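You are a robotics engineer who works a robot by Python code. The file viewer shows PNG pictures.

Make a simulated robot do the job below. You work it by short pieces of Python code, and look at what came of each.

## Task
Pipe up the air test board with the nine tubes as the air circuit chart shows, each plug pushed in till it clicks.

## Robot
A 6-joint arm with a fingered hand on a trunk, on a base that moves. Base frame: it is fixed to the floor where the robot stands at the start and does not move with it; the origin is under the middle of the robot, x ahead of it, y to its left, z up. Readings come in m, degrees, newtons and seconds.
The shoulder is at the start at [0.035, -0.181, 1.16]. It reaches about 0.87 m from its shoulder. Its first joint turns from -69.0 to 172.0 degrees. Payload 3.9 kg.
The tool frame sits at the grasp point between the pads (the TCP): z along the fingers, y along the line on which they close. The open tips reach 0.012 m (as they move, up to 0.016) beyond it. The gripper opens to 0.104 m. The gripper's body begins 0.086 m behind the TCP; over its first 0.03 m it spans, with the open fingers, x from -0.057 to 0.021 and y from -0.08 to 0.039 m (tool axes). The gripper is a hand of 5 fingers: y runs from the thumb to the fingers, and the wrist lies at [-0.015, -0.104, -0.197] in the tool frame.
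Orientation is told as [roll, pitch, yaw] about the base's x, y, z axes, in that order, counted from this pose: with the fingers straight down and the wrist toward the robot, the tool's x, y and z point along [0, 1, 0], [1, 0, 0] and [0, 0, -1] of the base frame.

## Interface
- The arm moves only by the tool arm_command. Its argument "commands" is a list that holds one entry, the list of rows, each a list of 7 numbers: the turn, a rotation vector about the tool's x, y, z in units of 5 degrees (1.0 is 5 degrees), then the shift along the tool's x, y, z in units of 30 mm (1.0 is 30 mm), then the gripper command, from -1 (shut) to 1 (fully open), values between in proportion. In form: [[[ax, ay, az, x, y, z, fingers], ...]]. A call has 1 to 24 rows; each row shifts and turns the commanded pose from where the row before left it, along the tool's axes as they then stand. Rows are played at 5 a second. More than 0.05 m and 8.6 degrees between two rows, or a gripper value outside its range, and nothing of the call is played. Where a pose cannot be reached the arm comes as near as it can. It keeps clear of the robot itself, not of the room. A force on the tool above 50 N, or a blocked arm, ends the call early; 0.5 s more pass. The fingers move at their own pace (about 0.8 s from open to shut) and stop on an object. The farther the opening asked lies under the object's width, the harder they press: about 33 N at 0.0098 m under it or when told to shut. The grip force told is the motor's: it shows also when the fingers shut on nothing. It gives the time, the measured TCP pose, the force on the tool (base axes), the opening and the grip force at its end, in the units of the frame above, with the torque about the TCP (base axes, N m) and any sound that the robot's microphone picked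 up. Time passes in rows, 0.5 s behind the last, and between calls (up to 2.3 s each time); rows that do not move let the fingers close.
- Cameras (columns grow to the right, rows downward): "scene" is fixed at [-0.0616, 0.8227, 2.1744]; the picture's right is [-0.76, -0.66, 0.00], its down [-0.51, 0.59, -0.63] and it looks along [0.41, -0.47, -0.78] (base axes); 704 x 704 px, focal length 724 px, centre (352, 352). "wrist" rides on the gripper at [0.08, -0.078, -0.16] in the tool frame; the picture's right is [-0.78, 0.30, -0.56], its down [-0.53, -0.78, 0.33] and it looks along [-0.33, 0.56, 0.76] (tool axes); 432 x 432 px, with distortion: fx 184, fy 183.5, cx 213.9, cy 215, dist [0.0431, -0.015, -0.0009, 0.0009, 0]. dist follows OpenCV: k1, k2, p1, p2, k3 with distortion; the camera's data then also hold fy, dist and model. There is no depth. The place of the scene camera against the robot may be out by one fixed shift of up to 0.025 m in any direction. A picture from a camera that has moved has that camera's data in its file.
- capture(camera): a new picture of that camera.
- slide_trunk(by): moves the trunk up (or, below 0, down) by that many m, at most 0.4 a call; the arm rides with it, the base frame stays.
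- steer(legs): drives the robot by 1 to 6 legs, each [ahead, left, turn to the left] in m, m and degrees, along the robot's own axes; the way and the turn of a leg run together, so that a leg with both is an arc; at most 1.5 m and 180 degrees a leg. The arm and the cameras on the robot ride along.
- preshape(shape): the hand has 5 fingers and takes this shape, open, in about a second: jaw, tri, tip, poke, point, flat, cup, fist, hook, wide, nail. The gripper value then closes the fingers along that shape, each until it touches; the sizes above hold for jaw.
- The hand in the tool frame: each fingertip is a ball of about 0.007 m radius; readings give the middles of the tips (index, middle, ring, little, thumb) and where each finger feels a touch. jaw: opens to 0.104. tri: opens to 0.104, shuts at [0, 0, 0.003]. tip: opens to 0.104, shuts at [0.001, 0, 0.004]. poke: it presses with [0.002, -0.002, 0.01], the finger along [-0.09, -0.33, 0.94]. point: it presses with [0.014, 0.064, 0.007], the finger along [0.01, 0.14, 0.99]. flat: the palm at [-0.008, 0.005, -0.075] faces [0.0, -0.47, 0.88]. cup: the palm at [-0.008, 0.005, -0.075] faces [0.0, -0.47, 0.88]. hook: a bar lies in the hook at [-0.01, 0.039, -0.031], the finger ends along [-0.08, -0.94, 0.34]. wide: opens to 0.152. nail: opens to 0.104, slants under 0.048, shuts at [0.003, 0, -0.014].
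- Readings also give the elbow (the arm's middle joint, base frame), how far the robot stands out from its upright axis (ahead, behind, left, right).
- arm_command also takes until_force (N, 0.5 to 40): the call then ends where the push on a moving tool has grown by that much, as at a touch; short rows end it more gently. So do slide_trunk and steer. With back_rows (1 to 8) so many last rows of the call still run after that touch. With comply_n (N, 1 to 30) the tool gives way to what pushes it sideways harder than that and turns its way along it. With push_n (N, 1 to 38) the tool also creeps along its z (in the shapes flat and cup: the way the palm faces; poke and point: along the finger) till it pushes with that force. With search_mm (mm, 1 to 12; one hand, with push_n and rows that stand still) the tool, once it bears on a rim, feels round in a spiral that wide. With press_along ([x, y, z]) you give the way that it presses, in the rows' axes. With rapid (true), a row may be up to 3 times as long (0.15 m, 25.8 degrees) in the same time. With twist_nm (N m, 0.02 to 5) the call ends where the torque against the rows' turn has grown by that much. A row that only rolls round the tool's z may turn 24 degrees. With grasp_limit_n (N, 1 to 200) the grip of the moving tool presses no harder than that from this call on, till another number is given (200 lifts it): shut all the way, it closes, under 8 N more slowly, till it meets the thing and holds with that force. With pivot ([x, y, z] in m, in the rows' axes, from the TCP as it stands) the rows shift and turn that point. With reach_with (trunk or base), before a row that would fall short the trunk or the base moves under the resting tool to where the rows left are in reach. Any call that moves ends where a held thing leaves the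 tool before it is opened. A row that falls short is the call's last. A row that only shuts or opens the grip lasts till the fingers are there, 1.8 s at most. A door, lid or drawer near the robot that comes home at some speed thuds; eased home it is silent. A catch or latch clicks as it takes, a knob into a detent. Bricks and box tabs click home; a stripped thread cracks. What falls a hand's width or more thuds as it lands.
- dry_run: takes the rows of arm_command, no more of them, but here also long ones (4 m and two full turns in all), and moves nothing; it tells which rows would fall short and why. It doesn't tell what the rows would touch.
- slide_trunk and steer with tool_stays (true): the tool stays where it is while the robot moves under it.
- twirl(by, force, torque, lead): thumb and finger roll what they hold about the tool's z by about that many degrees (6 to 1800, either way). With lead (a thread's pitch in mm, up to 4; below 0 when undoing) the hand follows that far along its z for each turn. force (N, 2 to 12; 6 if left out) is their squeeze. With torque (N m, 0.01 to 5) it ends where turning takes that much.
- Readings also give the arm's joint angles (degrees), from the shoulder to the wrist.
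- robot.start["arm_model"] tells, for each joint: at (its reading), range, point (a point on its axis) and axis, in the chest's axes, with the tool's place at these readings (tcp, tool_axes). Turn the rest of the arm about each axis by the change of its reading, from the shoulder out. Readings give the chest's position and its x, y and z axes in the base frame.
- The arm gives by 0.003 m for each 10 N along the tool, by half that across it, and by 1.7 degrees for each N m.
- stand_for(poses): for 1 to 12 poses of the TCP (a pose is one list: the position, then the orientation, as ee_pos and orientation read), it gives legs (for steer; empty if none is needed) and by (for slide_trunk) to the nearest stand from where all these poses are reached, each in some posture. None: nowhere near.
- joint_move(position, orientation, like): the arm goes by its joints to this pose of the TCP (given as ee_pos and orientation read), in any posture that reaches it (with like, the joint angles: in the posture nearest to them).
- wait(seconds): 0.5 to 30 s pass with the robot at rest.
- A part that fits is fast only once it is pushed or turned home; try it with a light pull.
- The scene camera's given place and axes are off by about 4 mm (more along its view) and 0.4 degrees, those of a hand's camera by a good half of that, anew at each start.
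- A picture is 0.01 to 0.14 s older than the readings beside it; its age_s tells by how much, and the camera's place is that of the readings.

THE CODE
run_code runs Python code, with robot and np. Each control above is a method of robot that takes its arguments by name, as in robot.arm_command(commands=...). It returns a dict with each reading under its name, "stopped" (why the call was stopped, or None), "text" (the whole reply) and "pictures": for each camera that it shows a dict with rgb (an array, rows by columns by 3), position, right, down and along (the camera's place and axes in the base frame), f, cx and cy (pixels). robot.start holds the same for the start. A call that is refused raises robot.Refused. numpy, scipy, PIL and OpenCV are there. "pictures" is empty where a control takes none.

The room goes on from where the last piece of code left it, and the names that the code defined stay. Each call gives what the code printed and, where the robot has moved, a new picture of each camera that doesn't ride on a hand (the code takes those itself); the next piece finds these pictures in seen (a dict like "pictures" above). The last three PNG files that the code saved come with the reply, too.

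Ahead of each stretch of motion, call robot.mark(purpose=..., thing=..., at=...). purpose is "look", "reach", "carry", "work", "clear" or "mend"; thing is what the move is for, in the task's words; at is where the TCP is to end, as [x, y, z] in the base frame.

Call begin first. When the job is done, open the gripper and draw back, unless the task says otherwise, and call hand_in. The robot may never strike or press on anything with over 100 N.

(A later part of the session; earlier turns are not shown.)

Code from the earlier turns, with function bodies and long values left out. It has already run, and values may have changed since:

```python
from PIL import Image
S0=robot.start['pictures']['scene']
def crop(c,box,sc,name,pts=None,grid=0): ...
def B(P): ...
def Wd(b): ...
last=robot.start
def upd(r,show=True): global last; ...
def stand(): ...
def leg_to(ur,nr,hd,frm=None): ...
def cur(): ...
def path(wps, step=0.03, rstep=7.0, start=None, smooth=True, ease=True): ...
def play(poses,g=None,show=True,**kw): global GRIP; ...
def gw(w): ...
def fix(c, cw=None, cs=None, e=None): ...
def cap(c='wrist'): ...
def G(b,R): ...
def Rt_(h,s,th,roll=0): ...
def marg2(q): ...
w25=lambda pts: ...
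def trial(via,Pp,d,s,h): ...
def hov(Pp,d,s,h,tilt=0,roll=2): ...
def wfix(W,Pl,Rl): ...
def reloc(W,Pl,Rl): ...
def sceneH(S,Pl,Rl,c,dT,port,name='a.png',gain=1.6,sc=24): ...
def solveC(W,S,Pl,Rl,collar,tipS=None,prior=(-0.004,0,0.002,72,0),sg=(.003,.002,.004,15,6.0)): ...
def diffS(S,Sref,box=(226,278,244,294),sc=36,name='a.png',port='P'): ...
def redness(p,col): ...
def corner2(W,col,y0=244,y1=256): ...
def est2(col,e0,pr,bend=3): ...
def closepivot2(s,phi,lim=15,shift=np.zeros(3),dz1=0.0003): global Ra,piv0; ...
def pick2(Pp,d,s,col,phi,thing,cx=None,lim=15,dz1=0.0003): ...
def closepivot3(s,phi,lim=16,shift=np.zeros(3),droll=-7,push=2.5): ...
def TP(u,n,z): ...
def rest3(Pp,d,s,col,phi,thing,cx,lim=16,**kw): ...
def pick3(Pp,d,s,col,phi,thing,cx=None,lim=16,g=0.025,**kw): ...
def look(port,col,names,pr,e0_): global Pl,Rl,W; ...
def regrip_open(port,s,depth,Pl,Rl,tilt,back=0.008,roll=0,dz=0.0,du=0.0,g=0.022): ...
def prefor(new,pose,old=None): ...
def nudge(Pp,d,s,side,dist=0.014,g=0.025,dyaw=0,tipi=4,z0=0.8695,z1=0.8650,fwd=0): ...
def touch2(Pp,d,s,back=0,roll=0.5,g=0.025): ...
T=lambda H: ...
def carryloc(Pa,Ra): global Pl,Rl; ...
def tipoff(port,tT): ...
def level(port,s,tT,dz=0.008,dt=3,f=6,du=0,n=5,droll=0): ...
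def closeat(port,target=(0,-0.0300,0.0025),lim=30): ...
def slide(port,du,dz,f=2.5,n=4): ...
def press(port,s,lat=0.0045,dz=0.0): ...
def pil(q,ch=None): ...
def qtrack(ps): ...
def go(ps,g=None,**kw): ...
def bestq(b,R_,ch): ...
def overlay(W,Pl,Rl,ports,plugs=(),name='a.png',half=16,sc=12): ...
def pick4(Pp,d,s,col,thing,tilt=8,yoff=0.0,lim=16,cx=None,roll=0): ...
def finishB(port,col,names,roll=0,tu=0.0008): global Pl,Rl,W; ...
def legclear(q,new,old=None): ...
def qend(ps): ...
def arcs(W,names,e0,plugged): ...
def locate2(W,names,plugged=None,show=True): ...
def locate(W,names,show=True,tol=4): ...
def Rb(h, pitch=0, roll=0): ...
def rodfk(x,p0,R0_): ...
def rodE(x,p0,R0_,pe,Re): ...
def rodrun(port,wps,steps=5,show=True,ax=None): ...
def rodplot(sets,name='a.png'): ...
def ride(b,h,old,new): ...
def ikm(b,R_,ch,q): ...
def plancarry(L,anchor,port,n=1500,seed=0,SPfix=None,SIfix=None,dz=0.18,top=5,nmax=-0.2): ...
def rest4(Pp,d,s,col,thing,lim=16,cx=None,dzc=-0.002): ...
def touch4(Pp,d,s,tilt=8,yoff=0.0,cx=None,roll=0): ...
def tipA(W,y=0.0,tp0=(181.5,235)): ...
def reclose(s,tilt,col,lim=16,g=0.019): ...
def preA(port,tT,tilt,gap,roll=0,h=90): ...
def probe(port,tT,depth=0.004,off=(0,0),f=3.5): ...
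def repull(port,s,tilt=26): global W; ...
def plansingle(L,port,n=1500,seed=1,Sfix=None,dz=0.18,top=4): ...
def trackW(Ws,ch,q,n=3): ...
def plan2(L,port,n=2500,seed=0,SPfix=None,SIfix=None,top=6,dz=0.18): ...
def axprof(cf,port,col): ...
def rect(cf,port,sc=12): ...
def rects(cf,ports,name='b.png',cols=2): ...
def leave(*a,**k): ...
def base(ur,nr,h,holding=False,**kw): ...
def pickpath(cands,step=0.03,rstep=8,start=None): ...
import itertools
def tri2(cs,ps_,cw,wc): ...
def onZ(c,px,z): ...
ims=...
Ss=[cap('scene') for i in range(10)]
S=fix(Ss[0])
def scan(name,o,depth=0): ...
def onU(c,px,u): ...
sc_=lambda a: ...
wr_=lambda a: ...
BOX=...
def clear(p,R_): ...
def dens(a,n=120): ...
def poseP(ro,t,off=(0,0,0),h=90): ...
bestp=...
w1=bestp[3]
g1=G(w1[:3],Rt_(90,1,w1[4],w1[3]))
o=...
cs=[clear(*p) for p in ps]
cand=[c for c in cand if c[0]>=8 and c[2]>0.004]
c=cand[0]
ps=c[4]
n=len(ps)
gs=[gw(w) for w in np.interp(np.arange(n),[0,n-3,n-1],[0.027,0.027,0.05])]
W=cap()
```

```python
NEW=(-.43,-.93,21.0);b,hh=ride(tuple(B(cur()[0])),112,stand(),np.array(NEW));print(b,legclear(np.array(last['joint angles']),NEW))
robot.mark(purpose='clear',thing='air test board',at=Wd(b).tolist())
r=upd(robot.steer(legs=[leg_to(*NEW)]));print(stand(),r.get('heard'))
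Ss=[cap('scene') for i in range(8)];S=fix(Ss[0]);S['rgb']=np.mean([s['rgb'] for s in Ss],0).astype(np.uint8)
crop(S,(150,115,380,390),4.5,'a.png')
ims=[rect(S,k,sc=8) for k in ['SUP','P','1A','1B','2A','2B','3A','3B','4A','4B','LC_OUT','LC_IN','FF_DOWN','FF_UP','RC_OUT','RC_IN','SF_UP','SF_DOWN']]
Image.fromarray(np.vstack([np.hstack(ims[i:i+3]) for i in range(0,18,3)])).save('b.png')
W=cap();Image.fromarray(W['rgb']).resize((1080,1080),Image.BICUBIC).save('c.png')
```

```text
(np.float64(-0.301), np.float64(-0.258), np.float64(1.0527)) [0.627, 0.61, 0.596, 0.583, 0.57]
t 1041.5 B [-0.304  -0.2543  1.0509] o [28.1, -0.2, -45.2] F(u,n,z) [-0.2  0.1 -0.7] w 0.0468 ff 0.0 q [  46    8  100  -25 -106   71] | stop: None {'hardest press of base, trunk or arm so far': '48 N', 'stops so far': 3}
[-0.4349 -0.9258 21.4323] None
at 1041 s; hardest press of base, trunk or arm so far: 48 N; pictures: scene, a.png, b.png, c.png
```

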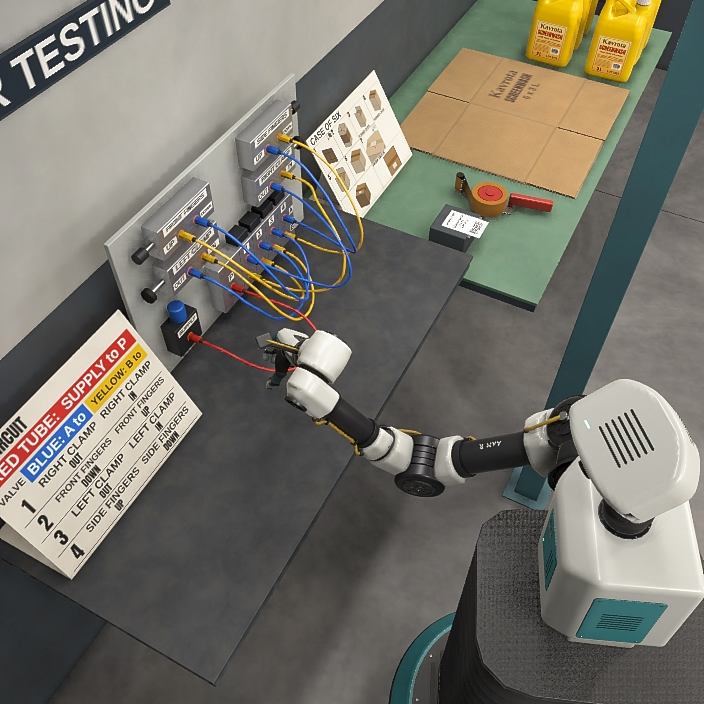

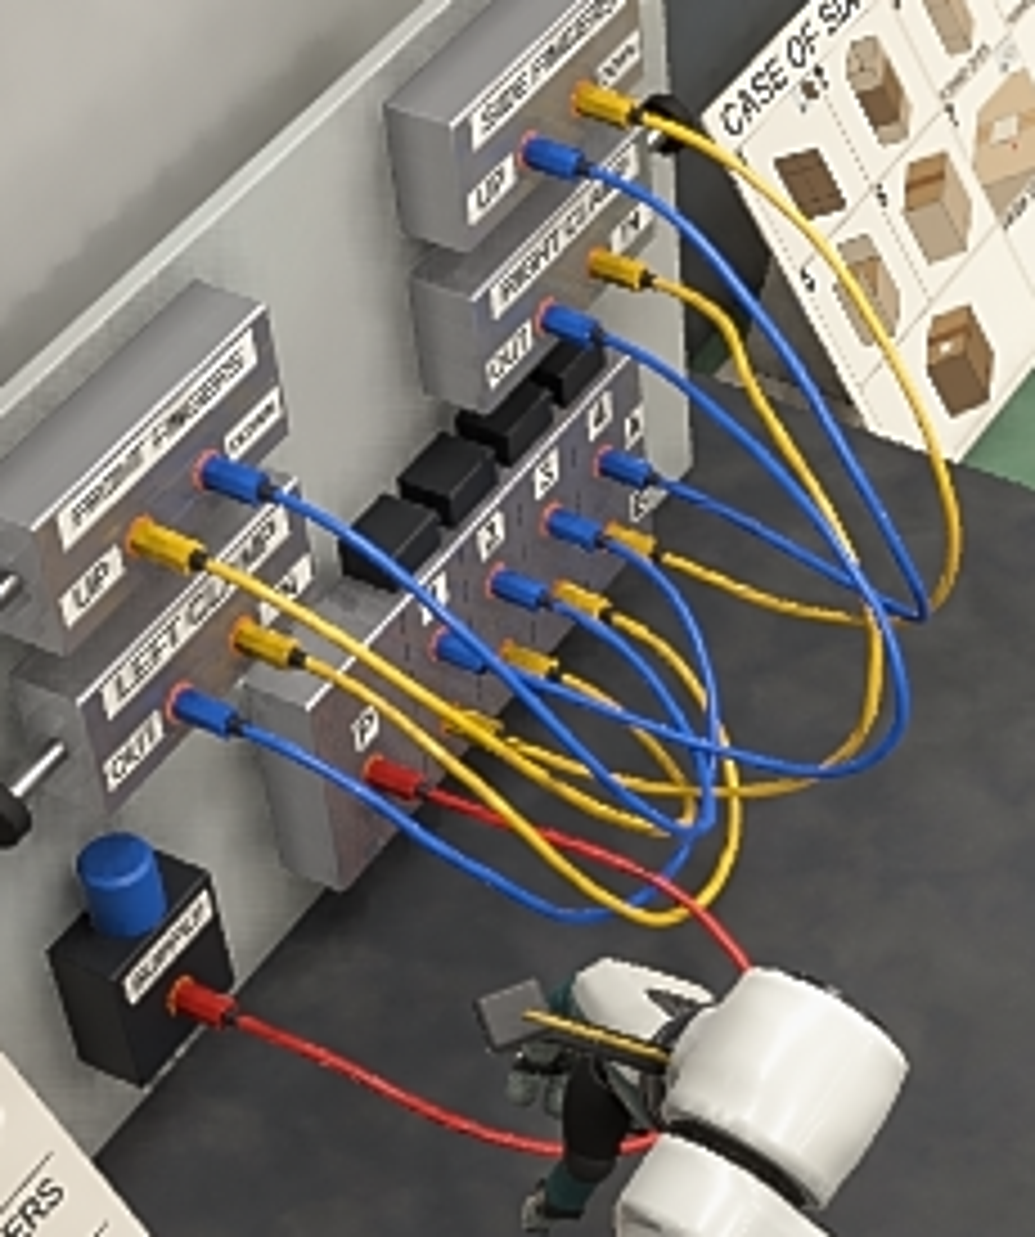

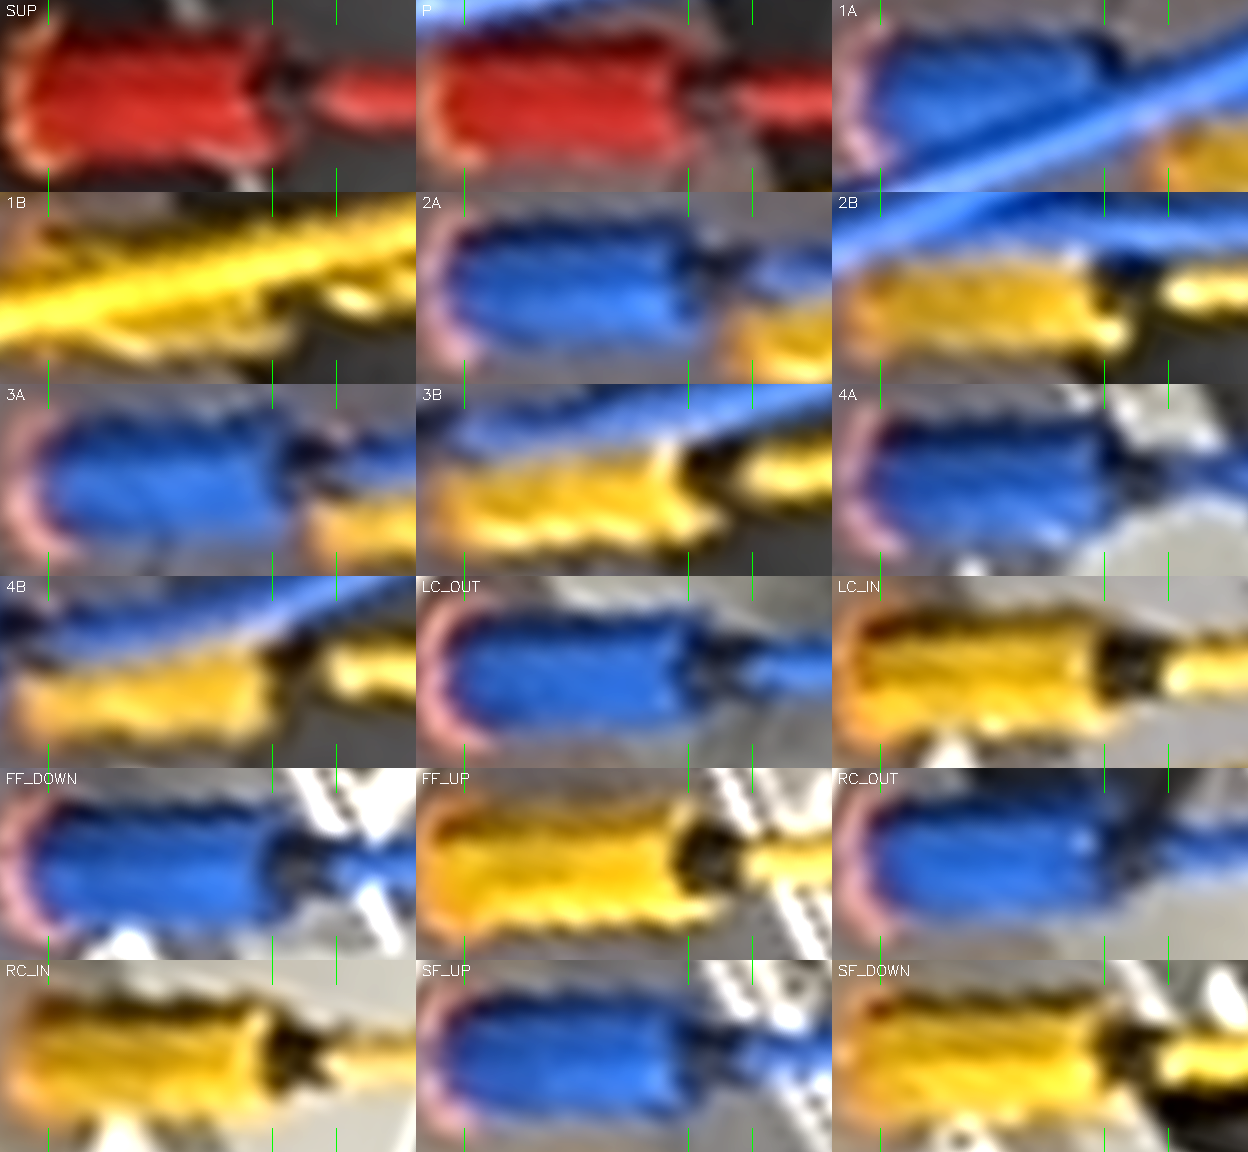

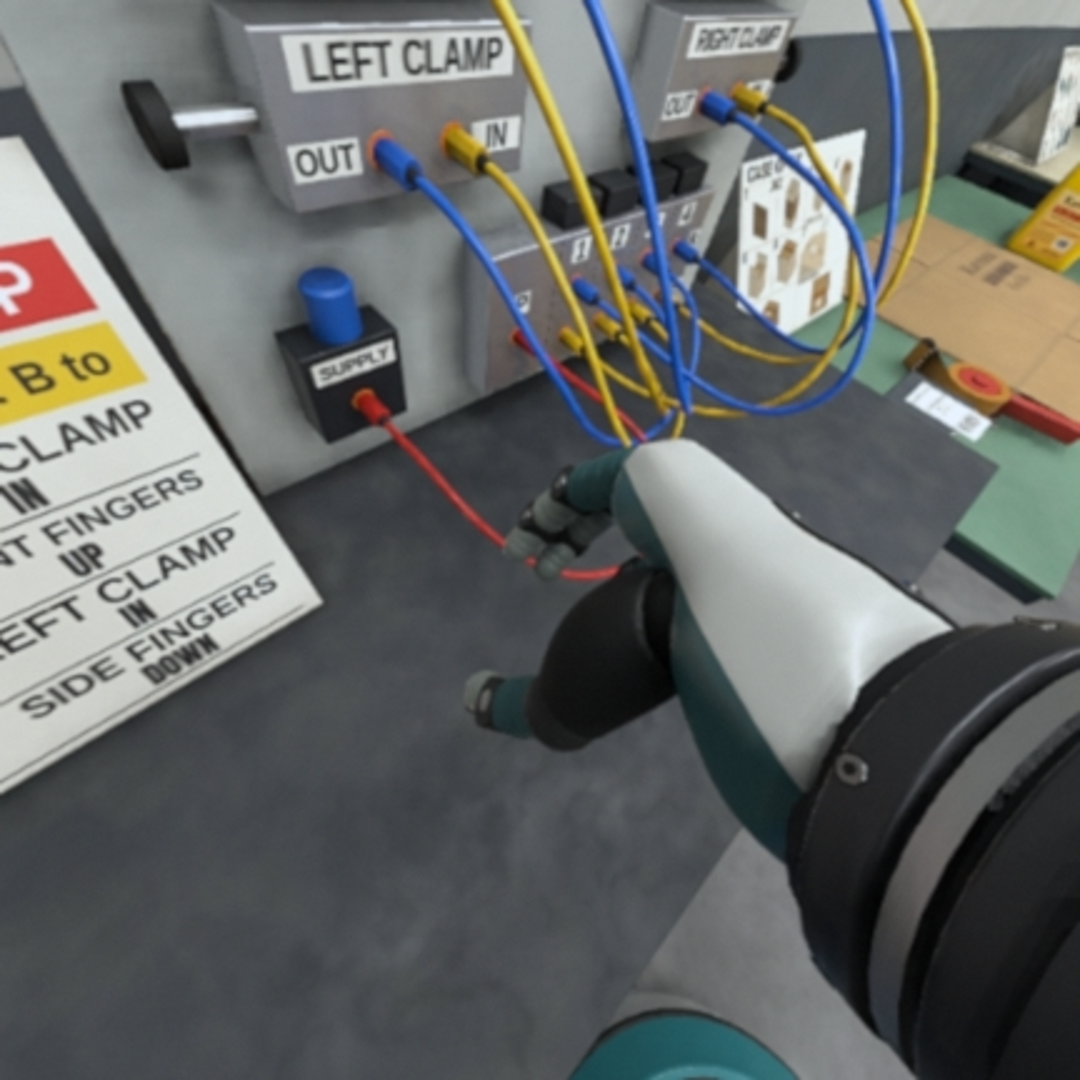

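```python
P,R=cur();robot.mark(purpose='clear',thing='air test board',at=P.tolist())
r=play([(P,R)],1.0);print(r['grip_width'],r.get('touch'),{k:round(v*1000) for k,v in clear(*cur()).items() if v<0.15})
a=cap('scene')['rgb'];Image.fromarray(np.hstack([S0['rgb'],a])).save('a.png')
```

```text
t 1043.2 B [-0.3043 -0.2572  1.0519] o [28.2, -0.3, -45.3] F(u,n,z) [-0.6  0.6  0.1] w 0.1039 ff 0.0 q [  46    8  100  -26 -106   71] | stop: None {'mean force': [-0.01, -0.01, -0.06], "joints allow a turn about the tool's z of": [20.0, -180.0], 'hardest press of base, trunk or arm so far': '48 N', 'stops so far': 3}
0.1039 None {}
at 1043 s; hardest press of base, trunk or arm so far: 48 N; pictures: scene, a.png
```

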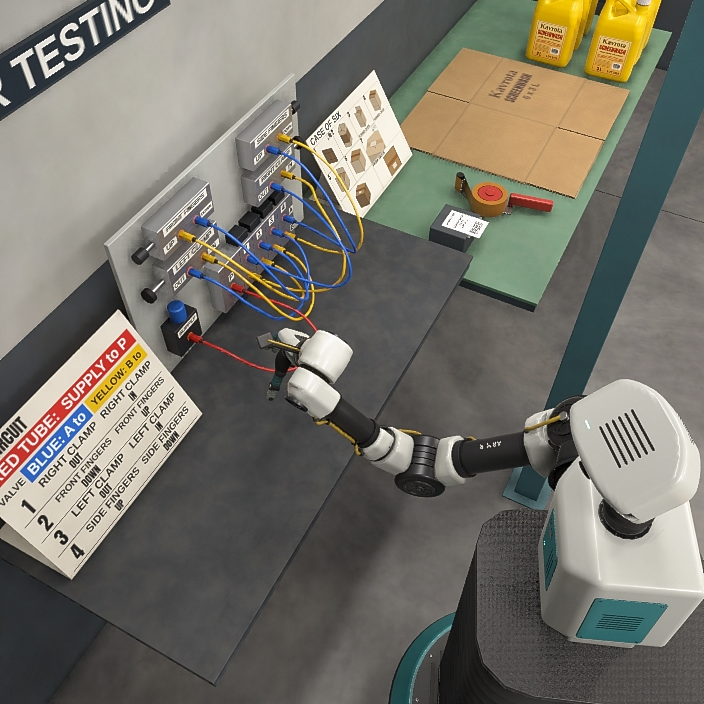

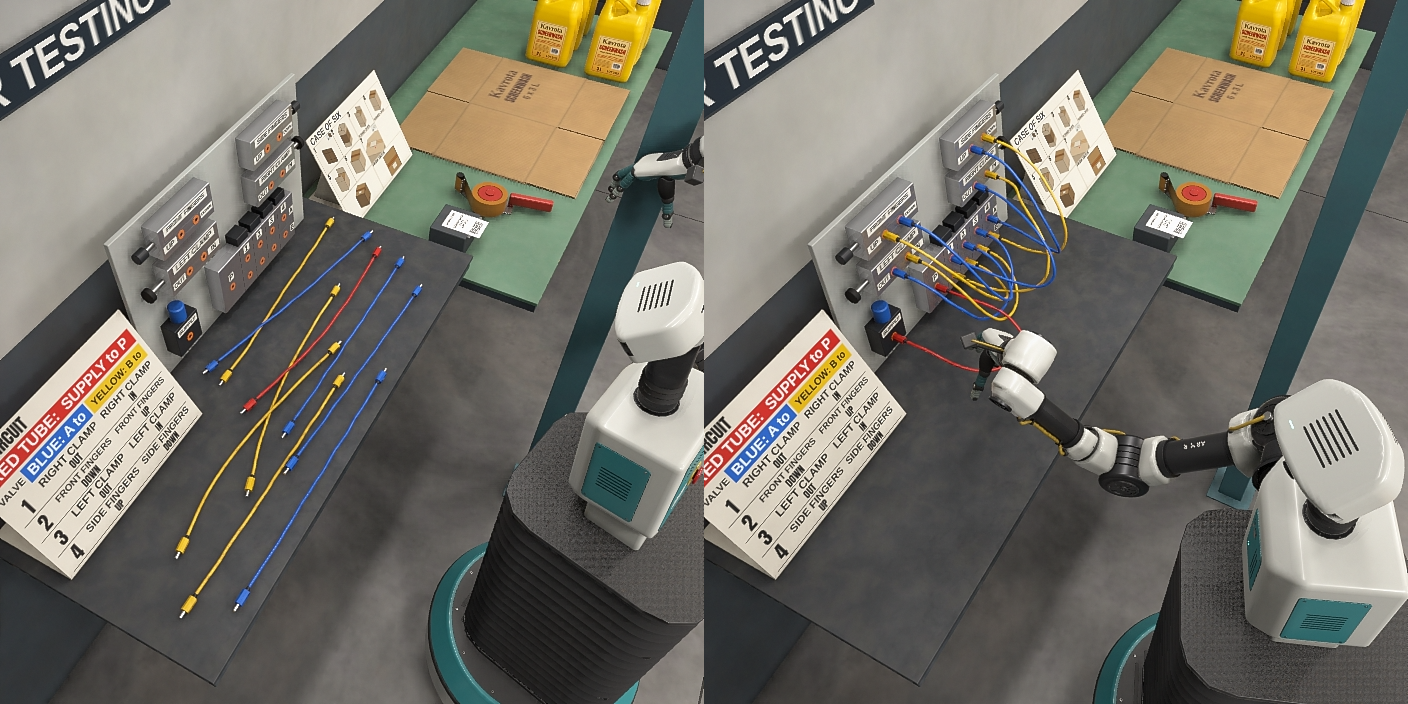

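Request:
hand_in()

```text
Handed in.
```

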